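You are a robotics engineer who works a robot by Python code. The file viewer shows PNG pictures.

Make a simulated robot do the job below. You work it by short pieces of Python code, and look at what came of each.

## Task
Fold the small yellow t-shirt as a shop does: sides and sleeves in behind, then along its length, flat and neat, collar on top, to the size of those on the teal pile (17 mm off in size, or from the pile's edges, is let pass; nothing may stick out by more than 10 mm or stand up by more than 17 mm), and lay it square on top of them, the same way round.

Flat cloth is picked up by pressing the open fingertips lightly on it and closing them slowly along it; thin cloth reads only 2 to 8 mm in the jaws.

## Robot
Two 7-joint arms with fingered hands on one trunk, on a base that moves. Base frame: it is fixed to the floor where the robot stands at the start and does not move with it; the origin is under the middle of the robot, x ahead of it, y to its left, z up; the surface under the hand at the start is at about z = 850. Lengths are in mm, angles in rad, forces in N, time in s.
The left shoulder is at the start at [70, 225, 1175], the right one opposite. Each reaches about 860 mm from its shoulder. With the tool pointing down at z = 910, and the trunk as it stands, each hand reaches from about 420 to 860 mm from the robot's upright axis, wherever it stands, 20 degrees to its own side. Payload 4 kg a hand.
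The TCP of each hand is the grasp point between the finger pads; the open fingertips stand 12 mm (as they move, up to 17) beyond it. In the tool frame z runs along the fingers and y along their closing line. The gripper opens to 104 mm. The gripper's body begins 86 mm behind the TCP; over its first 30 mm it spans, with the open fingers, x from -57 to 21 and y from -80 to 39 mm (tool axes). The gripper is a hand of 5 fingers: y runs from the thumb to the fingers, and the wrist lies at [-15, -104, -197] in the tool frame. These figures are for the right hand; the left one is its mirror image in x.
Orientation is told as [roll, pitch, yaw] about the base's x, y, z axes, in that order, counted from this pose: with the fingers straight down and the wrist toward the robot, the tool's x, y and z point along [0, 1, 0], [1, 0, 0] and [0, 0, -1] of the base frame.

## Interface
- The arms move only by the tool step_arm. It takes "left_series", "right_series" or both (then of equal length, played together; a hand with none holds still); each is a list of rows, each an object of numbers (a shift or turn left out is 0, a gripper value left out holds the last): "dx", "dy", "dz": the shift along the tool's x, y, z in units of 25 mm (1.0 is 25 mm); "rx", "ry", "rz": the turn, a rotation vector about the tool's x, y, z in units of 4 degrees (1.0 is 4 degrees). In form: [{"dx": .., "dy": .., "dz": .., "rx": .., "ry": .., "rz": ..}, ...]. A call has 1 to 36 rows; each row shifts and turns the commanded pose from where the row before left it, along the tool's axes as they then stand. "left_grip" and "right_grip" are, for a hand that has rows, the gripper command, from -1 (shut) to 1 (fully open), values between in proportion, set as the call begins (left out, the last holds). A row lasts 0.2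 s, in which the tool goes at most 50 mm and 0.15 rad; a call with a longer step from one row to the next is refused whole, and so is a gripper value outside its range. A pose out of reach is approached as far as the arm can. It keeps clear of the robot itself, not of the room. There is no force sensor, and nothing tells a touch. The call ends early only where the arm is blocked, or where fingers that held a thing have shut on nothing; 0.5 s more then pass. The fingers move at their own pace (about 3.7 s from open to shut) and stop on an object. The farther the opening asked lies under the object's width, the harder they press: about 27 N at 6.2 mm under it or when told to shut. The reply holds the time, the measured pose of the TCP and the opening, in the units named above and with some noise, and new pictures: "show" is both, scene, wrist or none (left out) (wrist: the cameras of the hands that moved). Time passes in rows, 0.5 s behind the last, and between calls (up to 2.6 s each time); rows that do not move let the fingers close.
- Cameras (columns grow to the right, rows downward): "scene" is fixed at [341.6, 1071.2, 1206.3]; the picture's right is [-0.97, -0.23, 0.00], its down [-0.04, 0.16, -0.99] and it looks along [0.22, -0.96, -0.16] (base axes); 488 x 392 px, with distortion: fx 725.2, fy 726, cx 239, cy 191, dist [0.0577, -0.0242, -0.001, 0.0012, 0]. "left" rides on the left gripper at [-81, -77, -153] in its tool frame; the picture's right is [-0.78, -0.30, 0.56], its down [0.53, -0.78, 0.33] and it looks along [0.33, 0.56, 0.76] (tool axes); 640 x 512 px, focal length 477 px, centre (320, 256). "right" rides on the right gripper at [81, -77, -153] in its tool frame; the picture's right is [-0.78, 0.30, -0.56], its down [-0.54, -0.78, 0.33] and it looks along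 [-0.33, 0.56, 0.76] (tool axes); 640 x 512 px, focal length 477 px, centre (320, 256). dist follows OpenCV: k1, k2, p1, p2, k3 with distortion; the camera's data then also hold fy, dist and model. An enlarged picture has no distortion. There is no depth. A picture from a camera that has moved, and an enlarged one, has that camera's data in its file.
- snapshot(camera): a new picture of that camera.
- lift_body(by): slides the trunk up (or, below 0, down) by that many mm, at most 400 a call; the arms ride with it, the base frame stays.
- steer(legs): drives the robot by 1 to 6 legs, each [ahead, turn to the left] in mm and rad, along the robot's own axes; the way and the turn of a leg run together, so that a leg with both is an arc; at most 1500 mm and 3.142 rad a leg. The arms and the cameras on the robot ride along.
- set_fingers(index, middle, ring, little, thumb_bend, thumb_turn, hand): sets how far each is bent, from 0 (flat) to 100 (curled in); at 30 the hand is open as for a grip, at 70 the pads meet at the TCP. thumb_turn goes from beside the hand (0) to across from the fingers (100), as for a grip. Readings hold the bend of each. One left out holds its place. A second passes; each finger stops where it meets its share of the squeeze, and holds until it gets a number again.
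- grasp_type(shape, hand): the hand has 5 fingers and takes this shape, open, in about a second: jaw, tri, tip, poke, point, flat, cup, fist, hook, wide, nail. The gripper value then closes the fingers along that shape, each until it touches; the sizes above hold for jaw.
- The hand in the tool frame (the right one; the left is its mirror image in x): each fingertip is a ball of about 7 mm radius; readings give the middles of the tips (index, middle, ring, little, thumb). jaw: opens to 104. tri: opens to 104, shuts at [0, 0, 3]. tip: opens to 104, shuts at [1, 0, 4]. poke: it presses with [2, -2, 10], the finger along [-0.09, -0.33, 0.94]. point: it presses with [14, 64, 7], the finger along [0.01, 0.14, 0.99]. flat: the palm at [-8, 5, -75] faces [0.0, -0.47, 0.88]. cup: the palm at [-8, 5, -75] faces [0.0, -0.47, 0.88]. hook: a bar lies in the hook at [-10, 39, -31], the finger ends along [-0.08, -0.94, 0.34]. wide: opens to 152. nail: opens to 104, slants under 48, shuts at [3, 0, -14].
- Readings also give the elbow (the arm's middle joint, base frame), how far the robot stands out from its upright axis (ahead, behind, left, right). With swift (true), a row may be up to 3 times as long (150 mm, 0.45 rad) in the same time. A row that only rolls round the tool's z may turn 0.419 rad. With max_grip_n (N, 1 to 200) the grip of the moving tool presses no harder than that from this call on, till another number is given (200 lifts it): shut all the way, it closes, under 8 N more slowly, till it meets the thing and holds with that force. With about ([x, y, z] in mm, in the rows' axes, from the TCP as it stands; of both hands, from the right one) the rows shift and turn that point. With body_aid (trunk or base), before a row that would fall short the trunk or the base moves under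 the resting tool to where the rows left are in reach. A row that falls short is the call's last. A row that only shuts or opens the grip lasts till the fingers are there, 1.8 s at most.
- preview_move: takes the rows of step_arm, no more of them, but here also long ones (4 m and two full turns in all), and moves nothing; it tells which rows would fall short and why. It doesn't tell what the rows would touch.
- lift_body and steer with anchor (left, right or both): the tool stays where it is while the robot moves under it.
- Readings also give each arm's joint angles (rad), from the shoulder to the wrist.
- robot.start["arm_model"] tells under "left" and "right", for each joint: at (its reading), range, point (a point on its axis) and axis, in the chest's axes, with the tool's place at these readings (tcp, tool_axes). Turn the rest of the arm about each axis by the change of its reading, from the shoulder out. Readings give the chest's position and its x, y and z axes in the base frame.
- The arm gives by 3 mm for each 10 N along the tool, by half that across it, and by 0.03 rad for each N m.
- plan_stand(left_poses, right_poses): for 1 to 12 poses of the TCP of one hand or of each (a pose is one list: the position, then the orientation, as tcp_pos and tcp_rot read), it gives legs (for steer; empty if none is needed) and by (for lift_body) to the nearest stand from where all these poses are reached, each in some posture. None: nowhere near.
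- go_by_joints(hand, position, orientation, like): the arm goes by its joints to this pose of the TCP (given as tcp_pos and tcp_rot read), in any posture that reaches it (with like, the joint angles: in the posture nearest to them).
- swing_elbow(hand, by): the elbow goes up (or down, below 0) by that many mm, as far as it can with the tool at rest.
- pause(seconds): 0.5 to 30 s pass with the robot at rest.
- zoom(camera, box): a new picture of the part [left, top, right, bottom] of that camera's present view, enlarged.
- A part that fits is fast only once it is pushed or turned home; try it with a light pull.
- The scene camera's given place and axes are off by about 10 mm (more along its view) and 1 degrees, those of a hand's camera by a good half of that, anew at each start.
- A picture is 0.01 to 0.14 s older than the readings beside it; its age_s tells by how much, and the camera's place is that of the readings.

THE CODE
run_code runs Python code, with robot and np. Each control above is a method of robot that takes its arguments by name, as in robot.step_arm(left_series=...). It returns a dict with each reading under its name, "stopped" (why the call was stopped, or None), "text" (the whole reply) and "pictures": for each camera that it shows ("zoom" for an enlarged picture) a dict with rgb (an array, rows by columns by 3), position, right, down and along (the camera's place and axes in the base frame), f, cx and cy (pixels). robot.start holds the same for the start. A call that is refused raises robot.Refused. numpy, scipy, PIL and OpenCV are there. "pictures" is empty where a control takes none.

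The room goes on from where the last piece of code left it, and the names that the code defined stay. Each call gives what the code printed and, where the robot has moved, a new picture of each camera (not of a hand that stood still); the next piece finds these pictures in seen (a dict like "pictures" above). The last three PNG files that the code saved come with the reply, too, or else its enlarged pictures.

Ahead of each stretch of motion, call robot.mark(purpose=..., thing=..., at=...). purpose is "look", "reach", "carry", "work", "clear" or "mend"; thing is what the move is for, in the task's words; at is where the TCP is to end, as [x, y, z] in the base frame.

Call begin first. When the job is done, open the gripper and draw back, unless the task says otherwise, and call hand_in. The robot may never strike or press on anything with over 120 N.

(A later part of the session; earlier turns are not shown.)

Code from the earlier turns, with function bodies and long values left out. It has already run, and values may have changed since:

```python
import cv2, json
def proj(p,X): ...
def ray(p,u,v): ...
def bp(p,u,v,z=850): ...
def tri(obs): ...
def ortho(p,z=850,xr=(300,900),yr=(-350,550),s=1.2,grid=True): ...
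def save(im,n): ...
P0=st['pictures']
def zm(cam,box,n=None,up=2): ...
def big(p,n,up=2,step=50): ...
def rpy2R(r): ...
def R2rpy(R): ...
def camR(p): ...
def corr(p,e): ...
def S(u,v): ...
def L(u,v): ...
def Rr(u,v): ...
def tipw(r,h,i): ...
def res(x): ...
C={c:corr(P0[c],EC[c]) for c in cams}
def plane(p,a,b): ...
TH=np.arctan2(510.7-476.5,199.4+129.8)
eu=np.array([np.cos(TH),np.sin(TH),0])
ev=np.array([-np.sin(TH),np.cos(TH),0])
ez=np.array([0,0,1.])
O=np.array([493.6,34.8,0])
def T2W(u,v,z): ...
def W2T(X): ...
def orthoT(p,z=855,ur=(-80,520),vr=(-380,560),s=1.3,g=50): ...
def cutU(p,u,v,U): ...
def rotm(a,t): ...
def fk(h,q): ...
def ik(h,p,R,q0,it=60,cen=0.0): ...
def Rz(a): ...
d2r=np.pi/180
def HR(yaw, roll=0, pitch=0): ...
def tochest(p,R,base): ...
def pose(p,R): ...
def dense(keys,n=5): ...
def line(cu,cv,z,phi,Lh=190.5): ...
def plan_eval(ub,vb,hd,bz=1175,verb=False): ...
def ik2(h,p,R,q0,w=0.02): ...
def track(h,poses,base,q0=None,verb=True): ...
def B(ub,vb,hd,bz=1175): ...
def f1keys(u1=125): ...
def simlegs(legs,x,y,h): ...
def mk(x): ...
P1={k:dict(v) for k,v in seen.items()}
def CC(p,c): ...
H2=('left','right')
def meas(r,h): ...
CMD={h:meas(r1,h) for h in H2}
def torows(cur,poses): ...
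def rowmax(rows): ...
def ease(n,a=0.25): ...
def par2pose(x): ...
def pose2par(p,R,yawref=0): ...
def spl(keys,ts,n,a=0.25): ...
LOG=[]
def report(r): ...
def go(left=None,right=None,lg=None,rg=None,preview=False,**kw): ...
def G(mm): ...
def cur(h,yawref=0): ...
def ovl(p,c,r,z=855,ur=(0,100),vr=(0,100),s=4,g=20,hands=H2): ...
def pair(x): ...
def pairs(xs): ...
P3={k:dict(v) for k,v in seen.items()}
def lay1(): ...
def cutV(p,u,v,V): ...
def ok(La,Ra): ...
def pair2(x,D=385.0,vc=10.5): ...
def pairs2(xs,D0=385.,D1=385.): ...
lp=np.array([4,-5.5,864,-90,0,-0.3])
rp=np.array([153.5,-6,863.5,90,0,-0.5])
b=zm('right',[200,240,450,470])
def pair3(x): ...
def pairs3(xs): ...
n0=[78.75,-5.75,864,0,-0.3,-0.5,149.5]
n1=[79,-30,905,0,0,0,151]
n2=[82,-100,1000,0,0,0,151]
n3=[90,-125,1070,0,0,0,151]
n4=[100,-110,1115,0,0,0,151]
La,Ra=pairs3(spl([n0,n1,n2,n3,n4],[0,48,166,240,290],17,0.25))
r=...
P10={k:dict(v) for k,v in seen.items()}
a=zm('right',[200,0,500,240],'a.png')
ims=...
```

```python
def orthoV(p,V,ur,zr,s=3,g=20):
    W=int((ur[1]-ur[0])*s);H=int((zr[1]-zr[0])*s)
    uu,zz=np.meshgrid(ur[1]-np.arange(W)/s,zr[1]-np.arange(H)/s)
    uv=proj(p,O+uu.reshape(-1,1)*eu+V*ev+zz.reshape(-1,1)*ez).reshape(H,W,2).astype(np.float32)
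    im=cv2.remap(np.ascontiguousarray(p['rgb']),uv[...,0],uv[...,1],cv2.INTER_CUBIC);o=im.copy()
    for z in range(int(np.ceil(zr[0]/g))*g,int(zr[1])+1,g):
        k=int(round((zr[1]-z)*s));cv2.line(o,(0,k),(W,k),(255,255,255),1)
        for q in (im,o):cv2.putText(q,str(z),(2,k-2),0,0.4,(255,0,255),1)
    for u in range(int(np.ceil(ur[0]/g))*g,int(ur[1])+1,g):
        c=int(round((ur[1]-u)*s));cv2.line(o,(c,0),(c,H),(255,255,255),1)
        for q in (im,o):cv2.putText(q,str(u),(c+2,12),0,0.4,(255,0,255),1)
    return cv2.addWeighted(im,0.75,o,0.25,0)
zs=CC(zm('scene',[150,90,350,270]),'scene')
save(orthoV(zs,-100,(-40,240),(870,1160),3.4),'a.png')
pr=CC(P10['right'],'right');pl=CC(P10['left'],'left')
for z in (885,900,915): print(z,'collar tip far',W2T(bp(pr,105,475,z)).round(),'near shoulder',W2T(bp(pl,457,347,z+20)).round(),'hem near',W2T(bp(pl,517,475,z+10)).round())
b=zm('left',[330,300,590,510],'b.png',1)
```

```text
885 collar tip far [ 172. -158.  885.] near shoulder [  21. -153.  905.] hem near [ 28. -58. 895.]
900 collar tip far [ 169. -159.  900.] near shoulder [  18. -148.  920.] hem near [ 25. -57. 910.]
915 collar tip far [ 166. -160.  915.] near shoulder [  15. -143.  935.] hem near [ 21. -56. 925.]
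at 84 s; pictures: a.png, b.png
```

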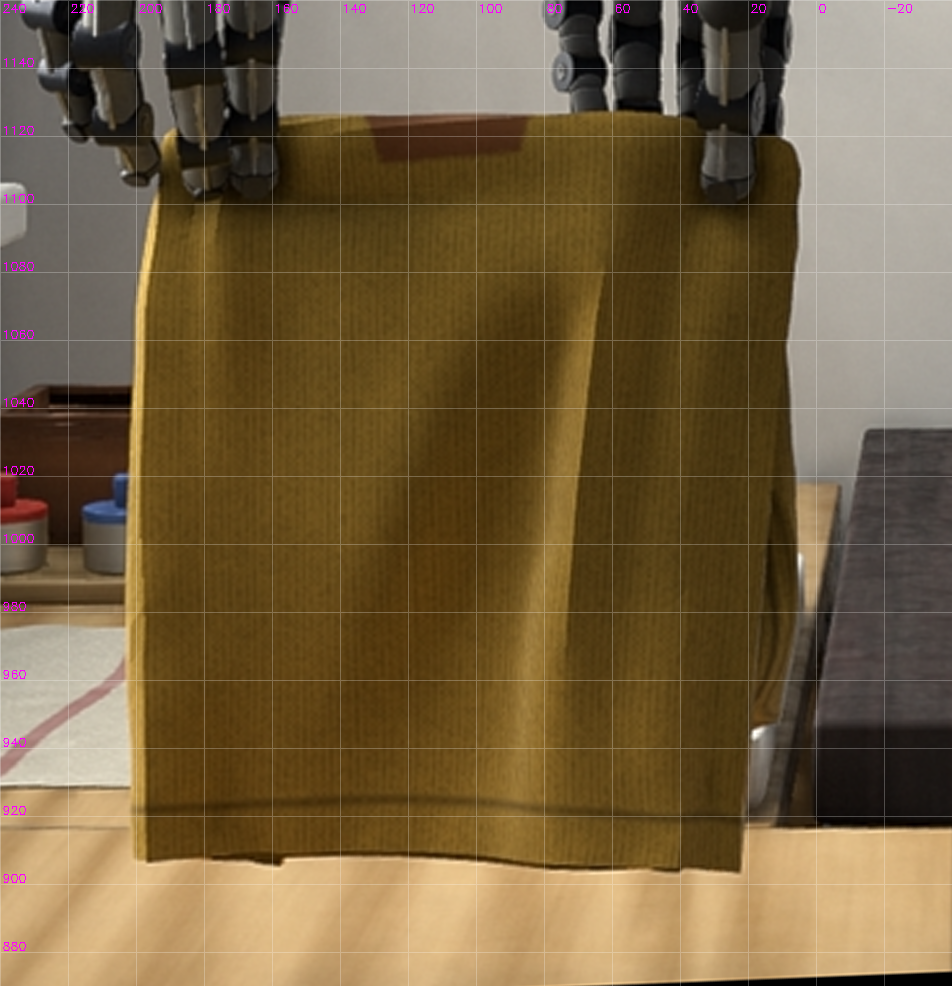

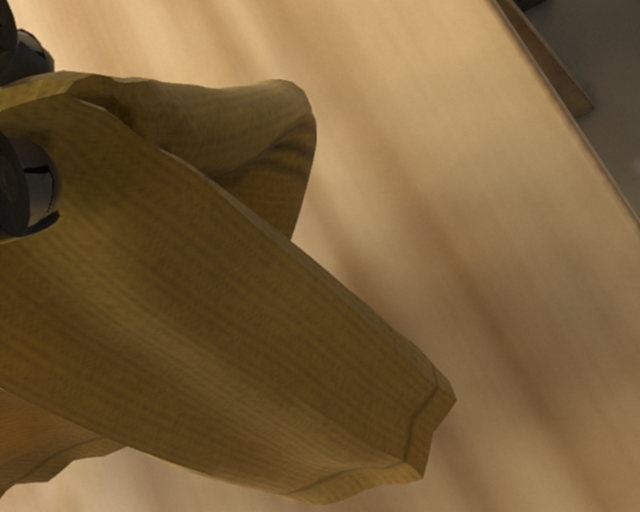

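```python
r=LOG[-1];qL=np.array(r['left_joint angles']);qR=np.array(r['right_joint angles'])
b0=np.array(r['robot x, y, heading']);print(b0,W2T([b0[0],b0[1],0]),r['chest position'])
endK=[[165,240,1120,0,-20,20,151],[165,360,1010,0,-25,25,151],[165,465,908,0,-30,30,151],[165,495,950,0,-25,25,151]]
La,Ra=pairs3(endK)
for legs in ([[60,0.55]],[[40,0.6],[50,0]],[[30,0.7],[80,0]]):
    b=simlegs(legs,*b0);print(legs,W2T([b[0],b[1],0]).round(),np.degrees(b[2]-TH).round())
    for bz in (1298,):
        base=(*b,bz)
        track('left',[par2pose(x) for x in La],base,qL);track('right',[par2pose(x) for x in Ra],base,qR)
```

```text
[161.6   101.7     0.101] [-323.30985779  100.84813263    0.        ] [161.9, 101.1, 1299.7]
[[60, 0.55]] [-266.  117.    0.] 31.0
left [  90.  240. 1120.] err 0.0 0.000 margin 0.73 [ 1.13  0.37 -1.11  1.78  1.94 -1.24 -0.86] elbow [-131.  582. 1171.]
left [  90.  360. 1010.] err 0.0 0.000 margin 0.61 [ 0.91  0.53 -1.05  1.51  2.05 -1.39 -1.37] elbow [-199.  599. 1126.]
left [ 90. 465. 908.] err 0.0 0.000 margin 0.45 [ 0.99  0.49 -1.33  0.9   2.34 -1.56 -1.94] elbow [-180.  596. 1138.]
left [ 89. 494. 950.] err 0.0 0.000 margin 0.47 [ 1.11  0.58 -1.39  1.01  2.36 -1.54 -1.86] elbow [-188.  620. 1173.]
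right [ 241.  240. 1120.] err 0.0 0.000 margin 0.57 [ 1.52  0.78 -1.37  1.81  1.57 -1.44  0.  ] elbow [ 236.  -96. 1290.]
right [ 240.  361. 1010.] err 0.0 0.000 margin 0.68 [ 1.4   0.36 -1.51  1.36  1.42 -1.33 -0.03] elbow [ 227.   40. 1246.]
right [240. 466. 908.] err 0.6 0.003 margin 0.13 [ 1.28 -0.27 -1.57  0.3   1.46 -1.21 -0.45] elbow [ 111.  208. 1209.]
right [241. 496. 950.] err 0.5 0.003 margin 0.13 [ 1.35 -0.27 -1.57  0.33  1.53 -1.2  -0.44] elbow [ 115.  212. 1231.]
[[40, 0.6], [50, 0]] [-244.  141.    0.] 34.0
left [  90.  240. 1120.] err 0.0 0.000 margin 0.68 [ 1.13  0.31 -1.16  1.84  1.91 -1.19 -0.8 ] elbow [-117.  599. 1170.]
left [  90.  360. 1010.] err 0.0 0.000 margin 0.66 [ 0.91  0.5  -1.09  1.59  2.03 -1.34 -1.32] elbow [-194.  619. 1122.]
left [ 90. 465. 908.] err 0.0 0.000 margin 0.50 [ 0.94  0.49 -1.27  1.04  2.27 -1.51 -1.86] elbow [-188.  618. 1125.]
left [ 89. 494. 950.] err 0.0 0.000 margin 0.52 [ 1.07  0.57 -1.36  1.14  2.31 -1.49 -1.8 ] elbow [-194.  644. 1164.]
right [ 241.  240. 1120.] err 0.0 0.000 margin 0.53 [ 1.5   0.93 -1.34  1.98  1.58 -1.45  0.07] elbow [ 258.  -96. 1287.]
right [ 240.  361. 1010.] err 0.0 0.000 margin 0.66 [ 1.38  0.51 -1.49  1.58  1.38 -1.34  0.09] elbow [ 263.   39. 1242.]
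right [240. 466. 908.] err 0.0 0.000 margin 0.44 [ 1.26  0.04 -1.57  0.86  1.36 -1.25 -0.13] elbow [ 197.  176. 1198.]
right [241. 496. 950.] err 0.0 0.000 margin 0.43 [ 1.33  0.03 -1.55  0.88  1.4  -1.22 -0.12] elbow [ 200.  182. 1220.]
[[30, 0.7], [80, 0]] [-234.  162.    0.] 40.0
left [  90.  240. 1120.] err 0.0 0.000 margin 0.56 [ 1.15  0.16 -1.21  1.79  1.89 -1.19 -0.79] elbow [-115.  601. 1170.]
left [  90.  360. 1010.] err 0.0 0.000 margin 0.67 [ 0.93  0.37 -1.15  1.56  2.   -1.34 -1.3 ] elbow [-193.  623. 1117.]
left [ 90. 465. 908.] err 0.0 0.000 margin 0.50 [ 0.95  0.36 -1.31  1.02  2.23 -1.51 -1.84] elbow [-190.  623. 1120.]
left [ 89. 494. 950.] err 0.0 0.000 margin 0.53 [ 1.09  0.45 -1.39  1.13  2.28 -1.48 -1.77] elbow [-196.  650. 1159.]
right [ 241.  240. 1120.] err 0.0 0.000 margin 0.37 [ 1.45  1.16 -1.28  2.14  1.6  -1.45  0.1 ] elbow [ 267.  -96. 1286.]
right [ 240.  361. 1010.] err 0.0 0.000 margin 0.65 [ 1.33  0.73 -1.45  1.78  1.35 -1.36  0.17] elbow [ 289.   40. 1238.]
right [240. 466. 908.] err 0.0 0.000 margin 0.70 [ 1.23  0.3  -1.53  1.19  1.29 -1.27  0.03] elbow [ 246.  169. 1192.]
right [241. 496. 950.] err 0.0 0.000 margin 0.69 [ 1.28  0.29 -1.49  1.2   1.3  -1.26  0.04] elbow [ 249.  176. 1208.]
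at 84 s; pictures: none, as the robot has not moved
```

```python
legs=[[22.,0.68],[55.,0.]]
b1=simlegs(legs,*b0);print(W2T([b1[0],b1[1],0]).round())
def carry(p,R,ba,bb):
    Q=Rz(bb[2]-ba[2]);return Q@(p-np.array([ba[0],ba[1],0]))+np.array([bb[0],bb[1],0]),Q@R
pc,_=carry(T2W(165,195,1125),np.eye(3),b1,b0);pc=W2T(pc);print(pc)
n5=[pc[0],pc[1],1125,-0.68/d2r,-12,12,151]
La,Ra=pairs3(spl([n4,n5],[0,1],10,0.35))
if ok(La,Ra):
    robot.mark(purpose='carry',thing='folded yellow t-shirt to the teal pile',at=[float(x) for x in T2W(90,461,908)])
    r=go(La,Ra)
    print(W2T(r['left_elbow']).round(),W2T(r['right_elbow']).round(),r['stands out'])
```

```text
[-260.  142.    0.]
[  40.26365006 -125.60199307 1125.        ]
left 10 [9.482 0.108]
right 10 [15.842  0.108]
t 86.2 stopped None
left meas [ -18.4  -79.2 1123.2 -129.    -0.3  -11.8] meas-cmd [ 0.4 -0.7 -1.8 -0.  -0.3  0.2] open 0.0 q [1.34, 0.06, -1.35, 1.7, 1.9, -1.13, -0.72]
right meas [  99.1 -172.7 1124.1   51.2    0.1   12. ] meas-cmd [-0.2  0.  -0.9  0.2  0.1 -0. ] open 0.0 q [1.4, 1.31, -1.25, 2.13, 1.66, -1.3, -0.08]
[  70.  325. 1227.] [-152. -438. 1289.] [500.0, 270.0, 310.0, 610.0]
at 86 s; pictures: scene, right, left
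```

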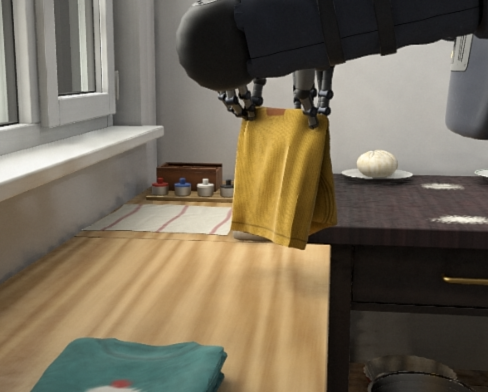

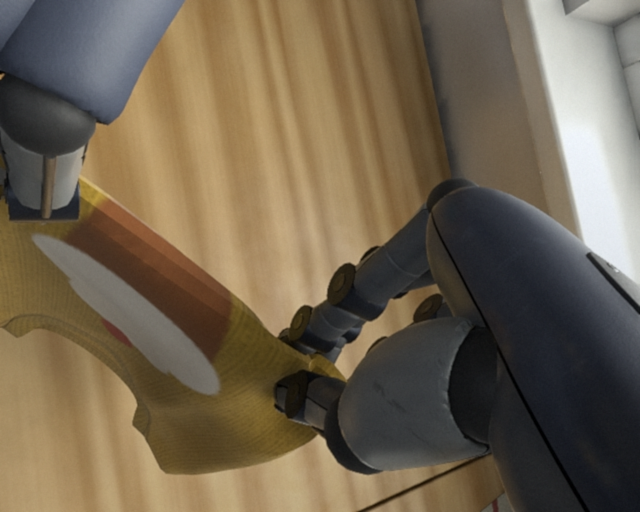

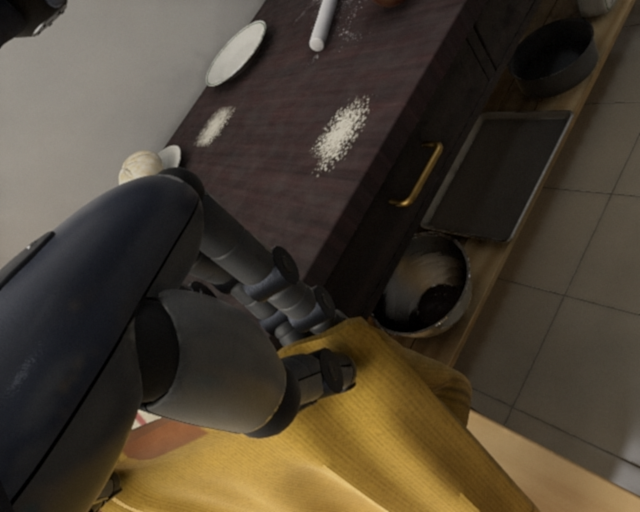

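```python
r=robot.steer(legs=legs);b1m=np.array(r['robot x, y, heading']);print(r['stopped'],b1m,b1)
for h in H2: CMD[h]=carry(*CMD[h],b0,b1m)
report(r);LOG.append(r)
```

```text
None [219.6   151.6     0.779] [220.17559678 149.63013496   0.781     ]
t 90.0 stopped None
left meas [  93.7  196.3 1122.   -89.9   -0.5  -12. ] meas-cmd [ 4.4  0.5 -3.   0.2 -0.5  0. ] open 0.0 q [1.34, 0.06, -1.34, 1.7, 1.9, -1.14, -0.72]
right meas [ 243.5  197.4 1122.5   90.2    0.4   12.1] meas-cmd [ 3.3  0.9 -2.5  0.3  0.4  0.1] open 0.0 q [1.4, 1.31, -1.24, 2.13, 1.66, -1.3, -0.08]
at 90 s; pictures: scene, right, left
```

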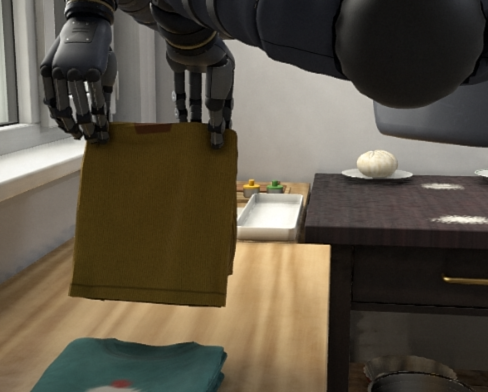

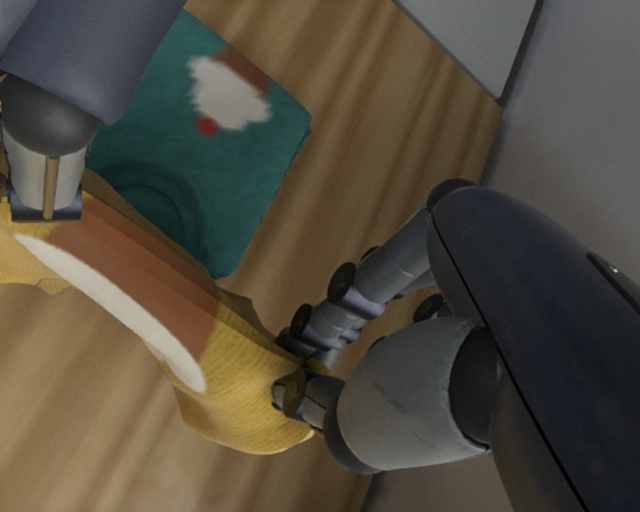

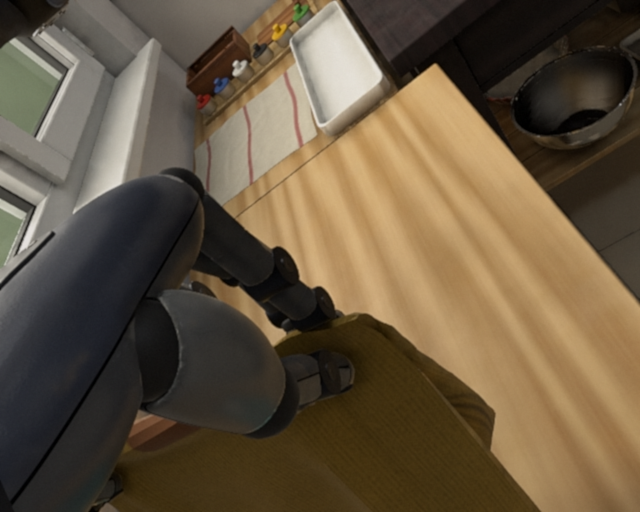

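```python
P11={k:dict(v) for k,v in seen.items()}
print(r['chest position'],r['chest axes'])
for h in H2: CMD[h]=meas(r,h)
zs=CC(zm('scene',[20,100,300,390]),'scene')
a=orthoV(zs,235,(40,300),(850,1150),3)
b=orthoT(CC(P11['right'],'right'),z=882,ur=(20,320),vr=(200,500),s=3,g=20)
save(np.hstack([a,b]),'a.png')
pr=CC(P11['right'],'right');pl=CC(P11['left'],'left')
for z in (905,915,925): print(z,'hem far',W2T(bp(pr,251,299,z)).round(),'hem near',W2T(bp(pl,540,512,z)).round(),'sh near',W2T(bp(pl,494,415,z+15)).round(),'col',W2T(bp(pr,50,294,z)).round())
print(tri([(pr,251,299),(C['scene'],69,295)]));print(W2T(tri([(pr,251,299),(C['scene'],69,295)])[0]))
```

```text
[223.8, 151.5, 1299.7] [[0.7112, 0.703, -0.0036], [-0.703, 0.7112, 0.0005], [0.0029, 0.0022, 1.0]]
905 hem far [272. 261. 905.] hem near [ 89. 227. 905.] sh near [ 85. 166. 920.] col [141. 189. 905.]
915 hem far [269. 259. 915.] hem near [ 86. 229. 915.] sh near [ 83. 170. 930.] col [142. 188. 915.]
925 hem far [267. 256. 925.] hem near [ 84. 232. 925.] sh near [ 81. 174. 940.] col [142. 187. 925.]
(array([731.51402427, 315.11349363, 932.8537245 ]), [array([1.6, 0.3]), array([1.1, 0.3])])
[265.60582895 254.22879713 932.8537245 ]
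at 93 s; pictures: a.png
```

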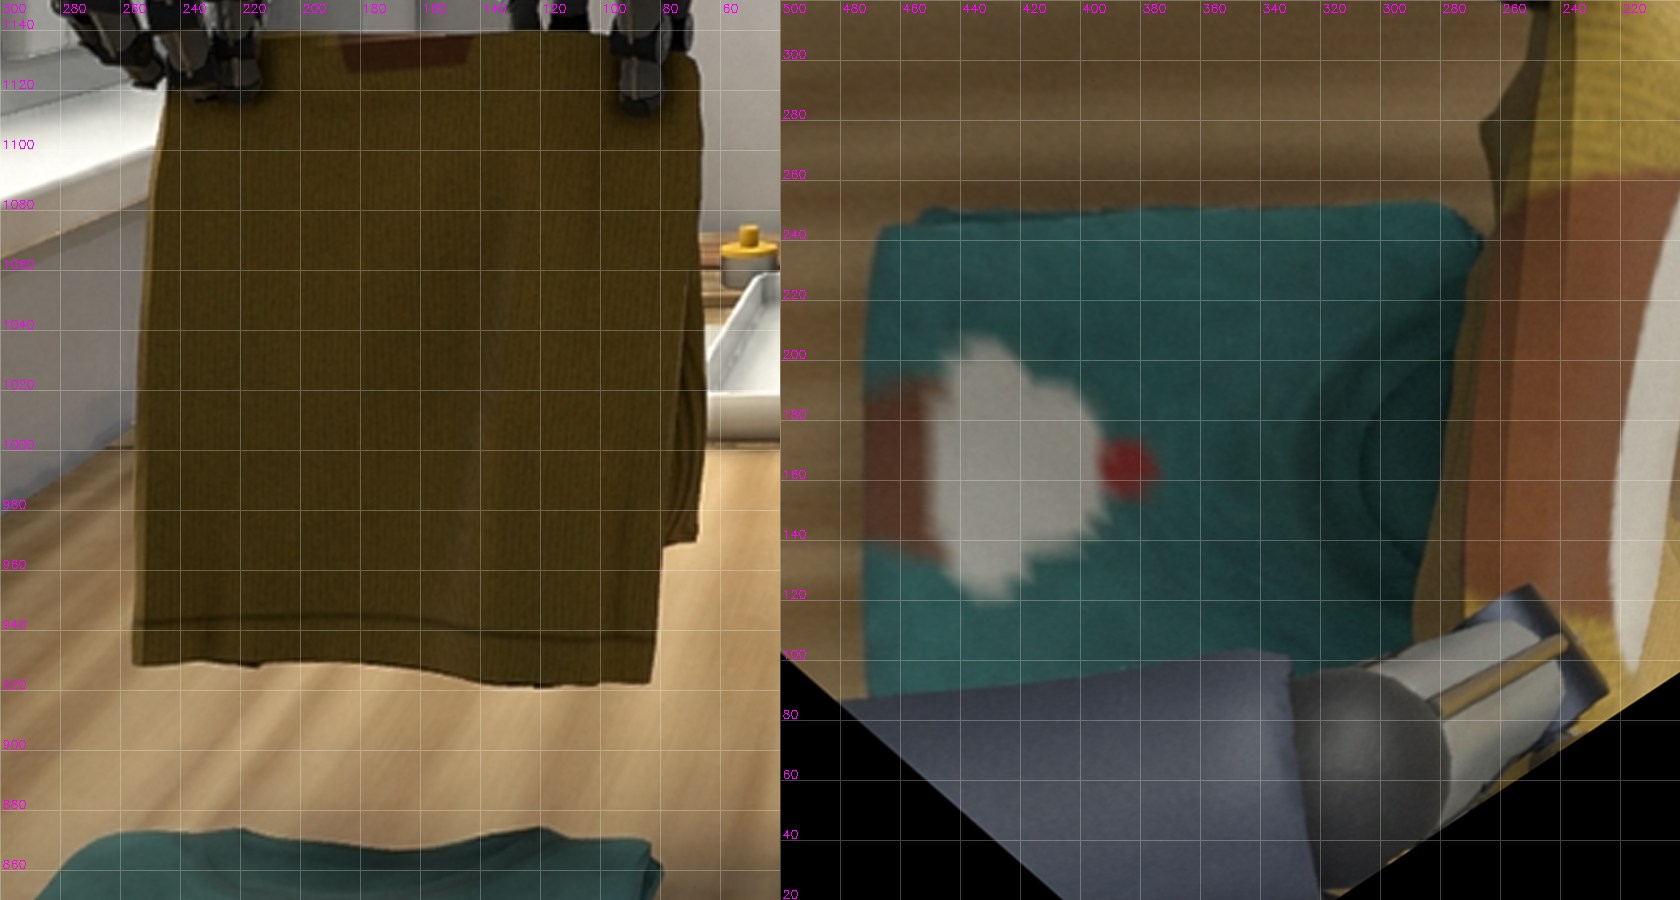

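```python
s_=robot.snapshot(camera='right');print(s_.keys())
if 'left_tcp_pos' not in s_: s_=robot.pause(seconds=0.5)
report(s_);print(s_['chest position'],s_['chest axes'],s_['robot x, y, heading'])
```

```text
dict_keys(['stopped', 'text', 'taken', 'pictures'])
t 93.4 stopped None
left meas [  90.8  193.5 1123.2  -90.2   -0.3  -11.9] meas-cmd [-2.9 -2.8  1.2 -0.2  0.2  0.1] open 0.0 q [1.33, 0.06, -1.34, 1.7, 1.9, -1.14, -0.72]
right meas [ 240.2  194.7 1124.4   90.1    0.1   12. ] meas-cmd [-3.3 -2.7  1.9 -0.1 -0.3 -0.1] open 0.0 q [1.4, 1.31, -1.24, 2.13, 1.66, -1.3, -0.08]
[220.4, 148.7, 1299.8] [[0.7114, 0.7028, -0.0002], [-0.7028, 0.7114, 0.0002], [0.0003, 0.0, 1.0]] [219.3, 151.3, 0.779]
at 93 s; pictures: scene
```

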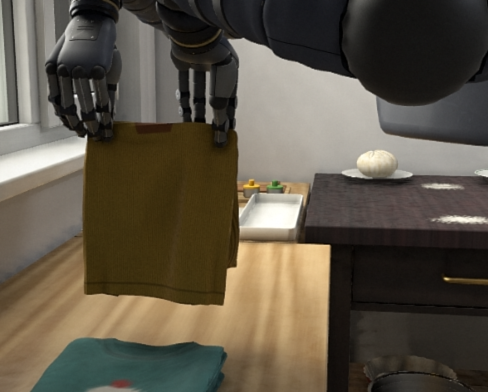

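```python
CMD['left']=par2pose([90.3,194,1124.5,-90.1,0,-12]);CMD['right']=par2pose([240.8,194.7,1125,90,0,12])
pr=CC(robot.snapshot(camera='right')['pictures']['right'],'right');pl=CC(robot.snapshot(camera='left')['pictures']['left'],'left')
zs=CC(zm('scene',[20,100,300,390]),'scene')
a=orthoV(zs,230,(40,300),(850,1150),3)
b=orthoT(pr,z=882,ur=(20,320),vr=(200,500),s=3,g=20)
save(np.hstack([a,b]),'a.png')
save(np.hstack([pl['rgb'],pr['rgb']]),'b.png')
```

```text
at 94 s; pictures: a.png, b.png
```

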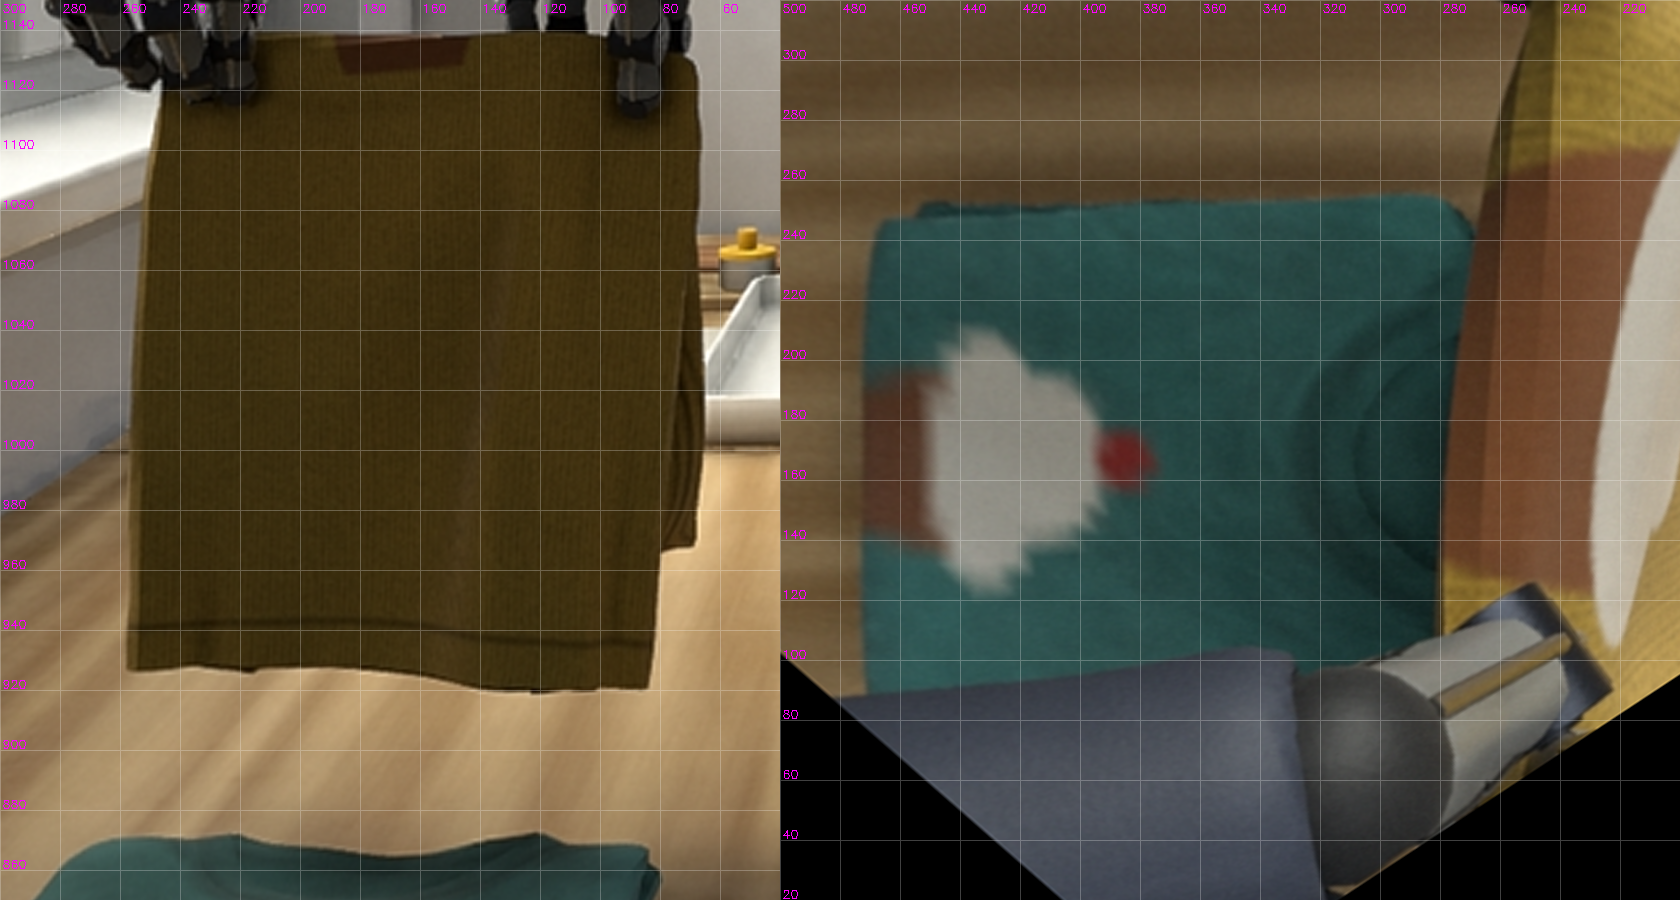

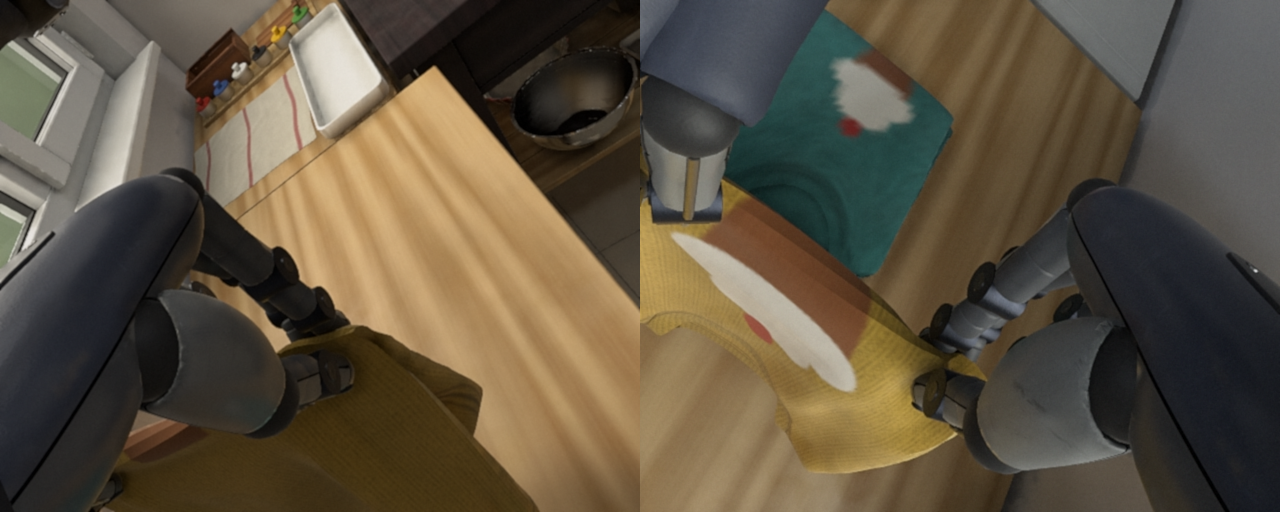

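```python
def pair4(x):
    cu,cv,z,pit,dv,dz=x;D=150.6
    out=[]
    for sg,yaw in((-1,-90),(1,90)):
        R=HR(yaw,0,sg*pit);c=T2W(cu+sg*D/2,cv+sg*dv/2,z+sg*dz/2)
        out.append(np.r_[W2T(c-R@np.array([0,-4.3,0])),yaw,0,sg*pit])
    return out
def pairs4(xs):
    a=[pair4(x) for x in xs];return [i[0] for i in a],[i[1] for i in a]
s0=[165.5,194.4,1124.7,12,-7.7,2.3];print(pair4(s0),cur('left',-90),cur('right',90))
s1=[166,238,1096,22,-5,-2.5]
La,Ra=pairs4(spl([s0,s1],[0,1],9,0.45))
if ok(La,Ra):
    r=go(La,Ra)
    zs=CC(zm('scene',[40,240,260,392],'a.png'),'scene')
```

```text
[array([  90.2       ,  194.04396532, 1124.44402027,  -90.        ,    0.        ,  -12.        ]), array([ 240.8       ,  194.75603468, 1124.95597973,   90.        ,    0.        ,   12.        ])] [  90.3  194.  1124.5  -90.1   -0.   -12. ] [ 240.8  194.7 1125.    90.    -0.    12. ]
left 9 [10.015  0.035]
right 9 [11.088  0.035]
t 95.8 stopped None
left meas [  90.5  236.  1097.7  -89.8   -0.3  -21.6] meas-cmd [-0.2 -0.5 -1.2  0.2 -0.3  0.4] open 0.0 q [1.17, 0.2, -1.27, 1.68, 1.99, -1.15, -0.95]
right meas [ 240.1  239.6 1092.4   90.1    0.1   21.7] meas-cmd [-1.2  0.1 -0.7  0.1  0.1 -0.3] open 0.0 q [1.4, 1.04, -1.32, 2.0, 1.53, -1.44, 0.04]
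at 96 s; pictures: scene, right, left, a.png
```

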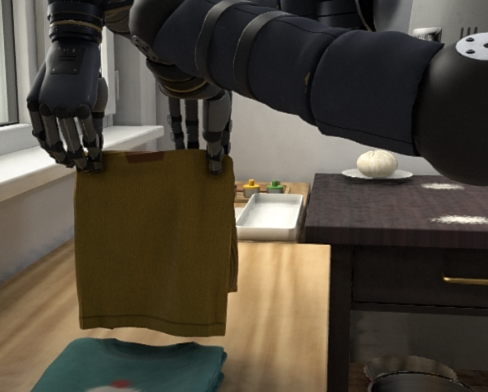

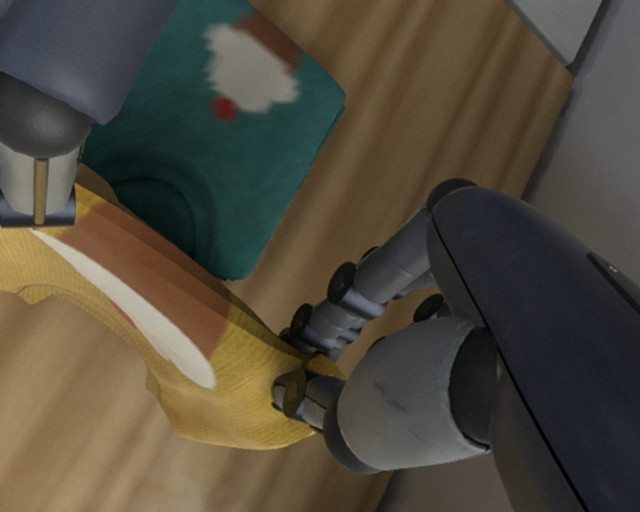

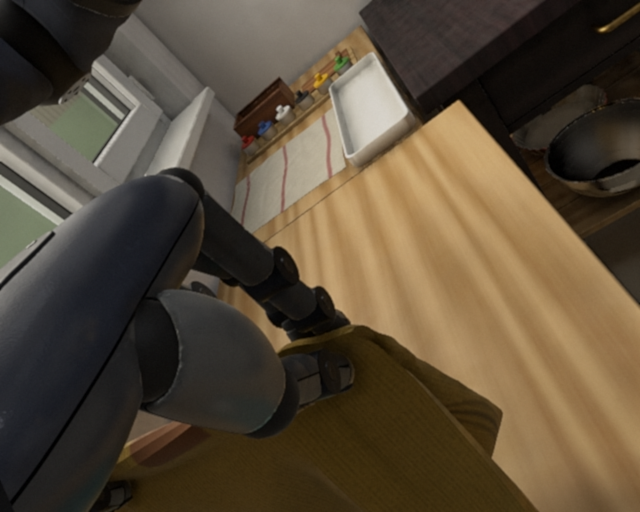

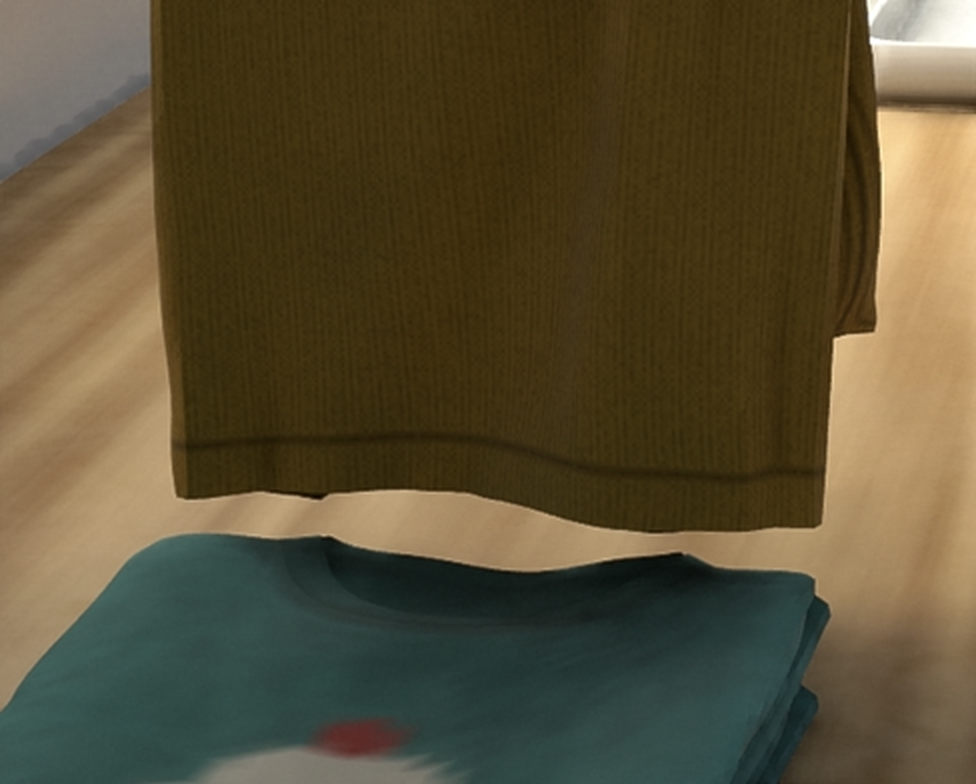

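```python
P12={k:dict(v) for k,v in seen.items()}
for n,(u,v) in {'near corner':(820,525),'near ridge':(660,531),'mid':(440,490),'far flap':(322,499),'far corner':(178,498)}.items():
    print(n,[W2T(bp(zs,u/2,v/2,z)).round().tolist() for z in (886,890,894)])
print('teal tips',W2T(bp(zs,683/2,553/2,882)).round(),W2T(bp(zs,330/2,537/2,882)).round())
pr=CC(P12['right'],'right');pl=CC(P12['left'],'left')
print('right cam bulge',[W2T(bp(pr,112,192,z)).round().tolist() for z in (890,920,950)])
print('far shoulder',[W2T(bp(pr,180,436,z)).round().tolist() for z in (900,915)],'collar tips',W2T(bp(pr,147,385,888)).round(),W2T(bp(pr,27,303,888)).round())
print('near shoulder',W2T(tri([(pl,501,411),(zs,875/2,330/2)])[0]).round())
b=zm('right',[0,120,280,344],'b.png',1)
```

```text
near corner [[81.0, 239.0, 886.0], [79.0, 249.0, 890.0], [78.0, 259.0, 894.0]]
near ridge [[123.0, 249.0, 886.0], [121.0, 259.0, 890.0], [118.0, 269.0, 894.0]]
mid [[189.0, 227.0, 886.0], [186.0, 238.0, 890.0], [183.0, 248.0, 894.0]]
far flap [[219.0, 238.0, 886.0], [216.0, 248.0, 890.0], [213.0, 259.0, 894.0]]
far corner [[259.0, 243.0, 886.0], [255.0, 253.0, 890.0], [251.0, 263.0, 894.0]]
teal tips [115. 254. 882.] [212. 255. 882.]
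right cam bulge [[136.0, 279.0, 890.0], [138.0, 275.0, 920.0], [140.0, 271.0, 950.0]]
far shoulder [[269.0, 153.0, 900.0], [264.0, 156.0, 915.0]] collar tips [231. 173. 888.] [133. 186. 888.]
near shoulder [ 73. 189. 925.]
at 97 s; pictures: b.png
```

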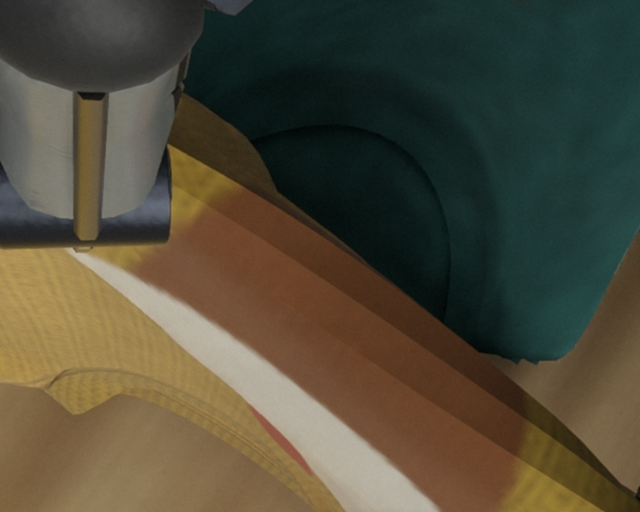

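```python
s2=[166,244,1083,23,-5,-2.5];s3=[165.5,275,1077,24,-5,-2.5];s4=[165,320,1050,25,-5,-2];s5=[165,365,1010,26,-4.5,-1.5]
La,Ra=pairs4(spl([s1,s2,s3,s4,s5],[0,15,47,100,160],15,0.25))
if ok(La,Ra):
    r=go(La,Ra)
    zs=CC(zm('scene',[40,200,280,392],'a.png'),'scene')
```

```text
left 15 [15.539  0.009]
right 15 [15.523  0.009]
t 100.6 stopped None
left meas [  89.3  364.  1011.1  -89.7   -0.2  -26. ] meas-cmd [-0.4  0.6 -1.5  0.3 -0.2 -0. ] open 0.0 q [1.0, 0.37, -1.2, 1.42, 2.1, -1.36, -1.4]
right meas [ 238.6  367.1 1006.7   90.     0.    26.1] meas-cmd [-1.7  0.5 -0.7 -0.   0.   0.1] open 0.0 q [1.34, 0.6, -1.45, 1.58, 1.36, -1.37, 0.08]
at 101 s; pictures: scene, right, left, a.png
```

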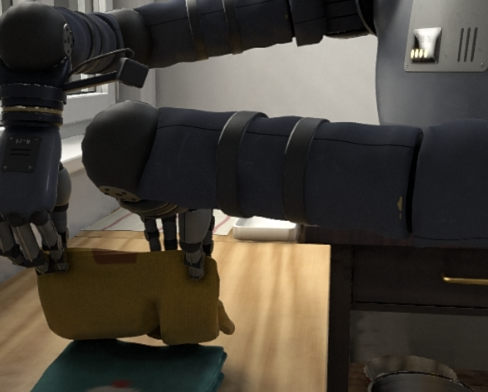

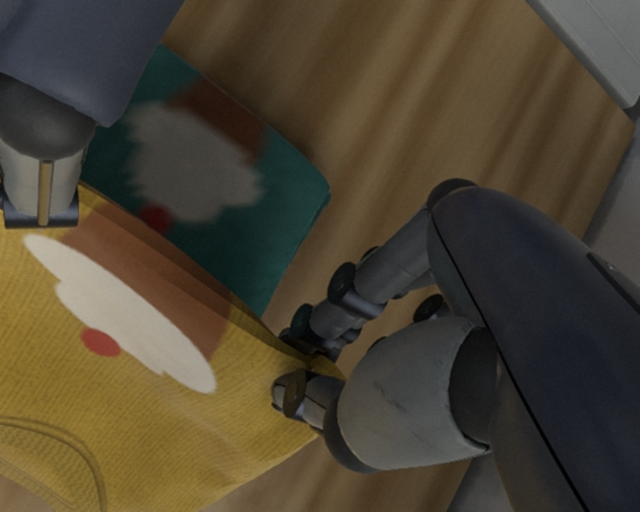

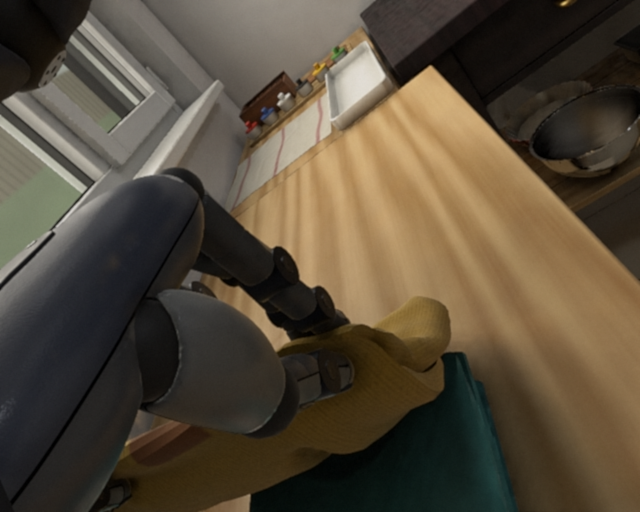

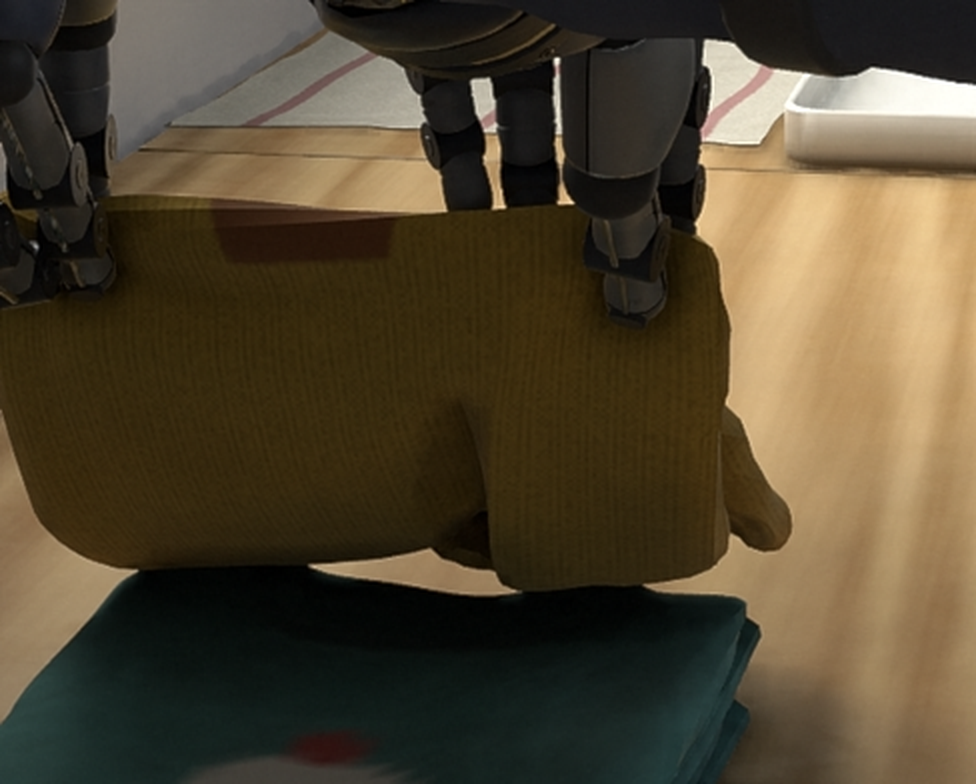

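```python
P13={k:dict(v) for k,v in seen.items()}
b=zm('left',[320,270,520,430],'a.png')
zl=CC(b,'left');pl=CC(P13['left'],'left');pr=CC(P13['right'],'right')
print('near shoulder',W2T(tri([(pl,435,300),(zs,780/2,540/2)])[0]).round(),tri([(pl,435,300),(zs,780/2,540/2)])[1])
print('knee',W2T(tri([(pl,440,392),(zs,722/2,560/2)])[0]).round(),tri([(pl,440,392),(zs,722/2,560/2)])[1])
save(orthoT(pr,z=900,ur=(60,320),vr=(180,500),s=3,g=20),'b.png')
```

```text
near shoulder [ 75. 224. 885.] [array([ 1.6, -0.6]), array([-2. , -0.6])]
knee [ 76. 338. 923.] [array([ 5.5, -1.4]), array([-5.2, -2.1])]
at 101 s; pictures: a.png, b.png
```

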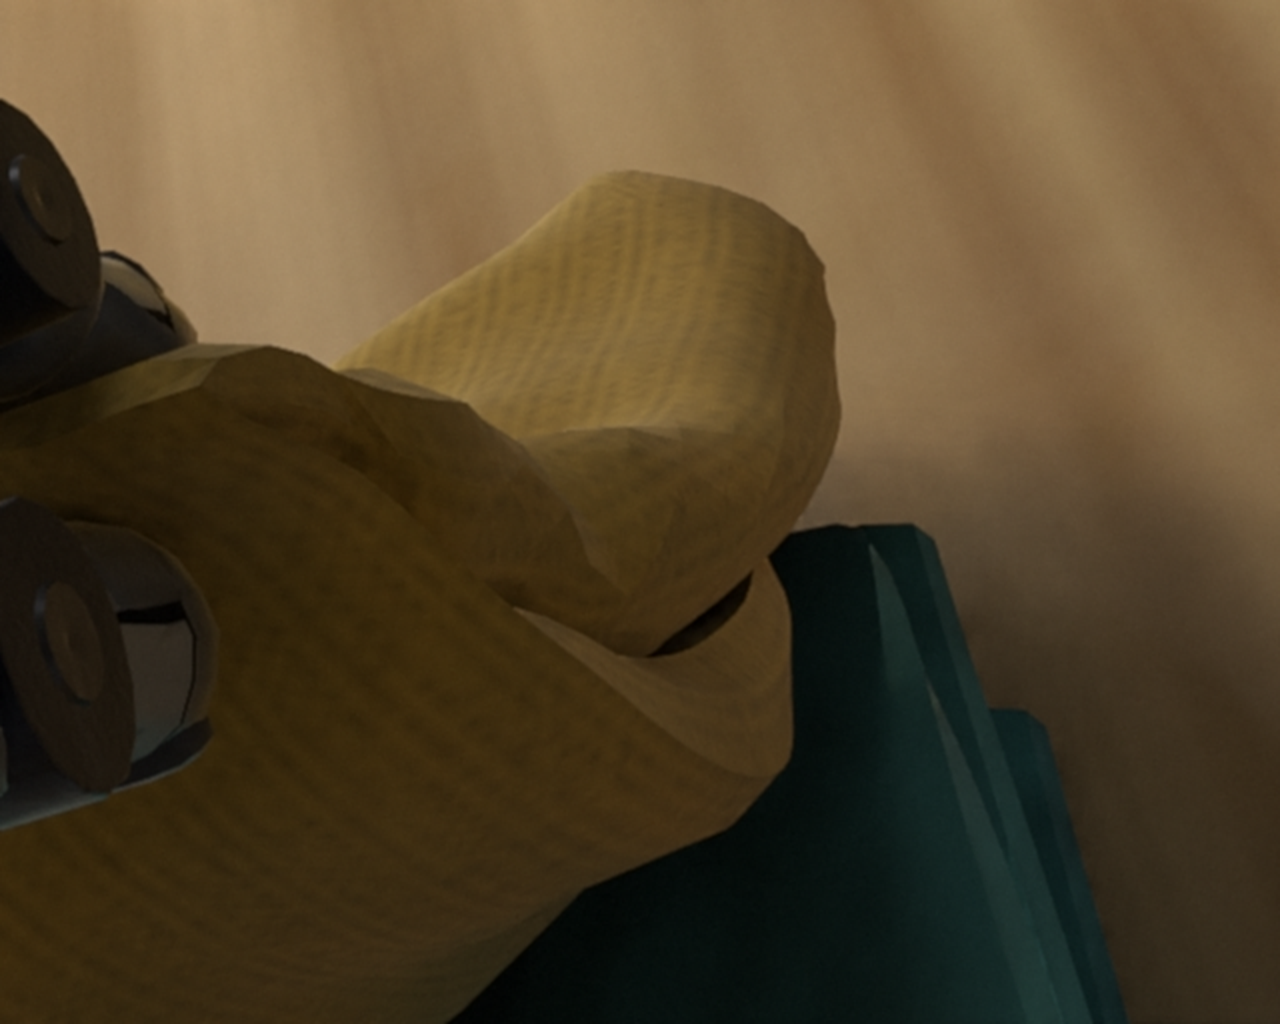

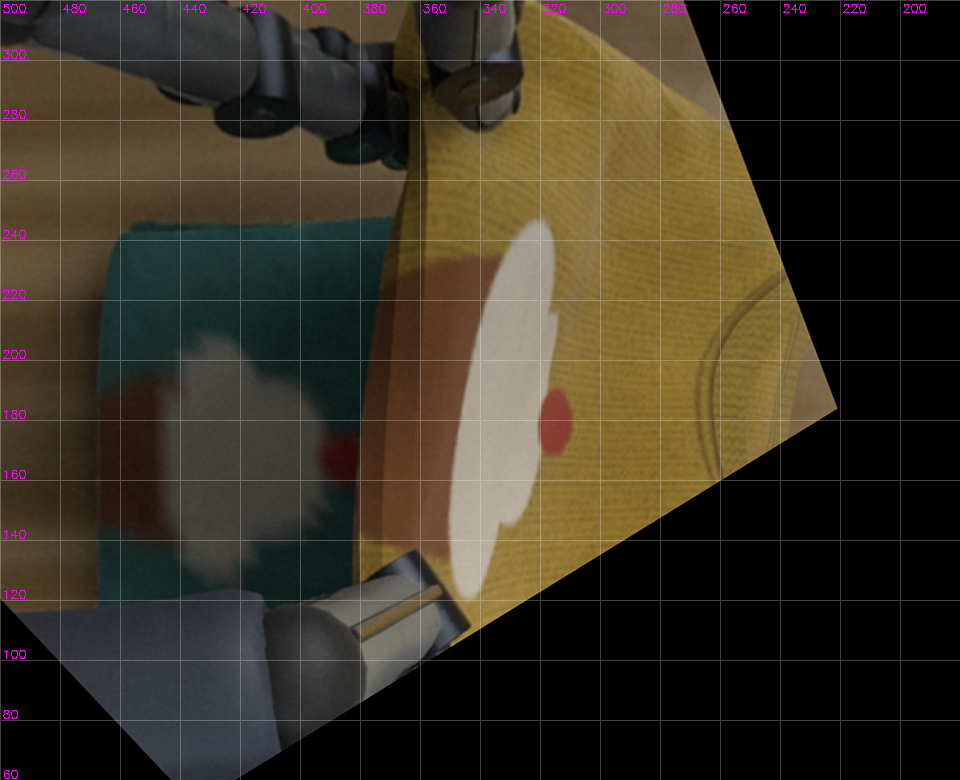

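```python
s6=[164.5,410,968,28,-7,-1];s7=[164,436,936,29,-8,0];s8=[164,448,918,30,-8,0]
La,Ra=pairs4(spl([s5,s6,s7,s8],[0,62,103,125],11,0.25))
if ok(La,Ra):
    r=go(La,Ra)
    zs=CC(zm('scene',[0,200,280,392],'a.png'),'scene')
```

```text
left 11 [15.615  0.009]
right 11 [15.007  0.009]
t 103.7 stopped None
left meas [ 87.8 448.6 920.1 -89.8  -0.3 -29.9] meas-cmd [-0.9  0.4 -0.   0.2 -0.3  0.1] open 0.0 q [0.94, 0.31, -1.17, 0.94, 2.14, -1.58, -1.81]
right meas [237.7 447.5 915.   90.2   0.3  29.9] meas-cmd [-1.6 -0.2 -0.9  0.2  0.3 -0.1] open 0.0 q [1.23, 0.25, -1.5, 1.07, 1.3, -1.28, -0.07]
at 104 s; pictures: scene, right, left, a.png
```

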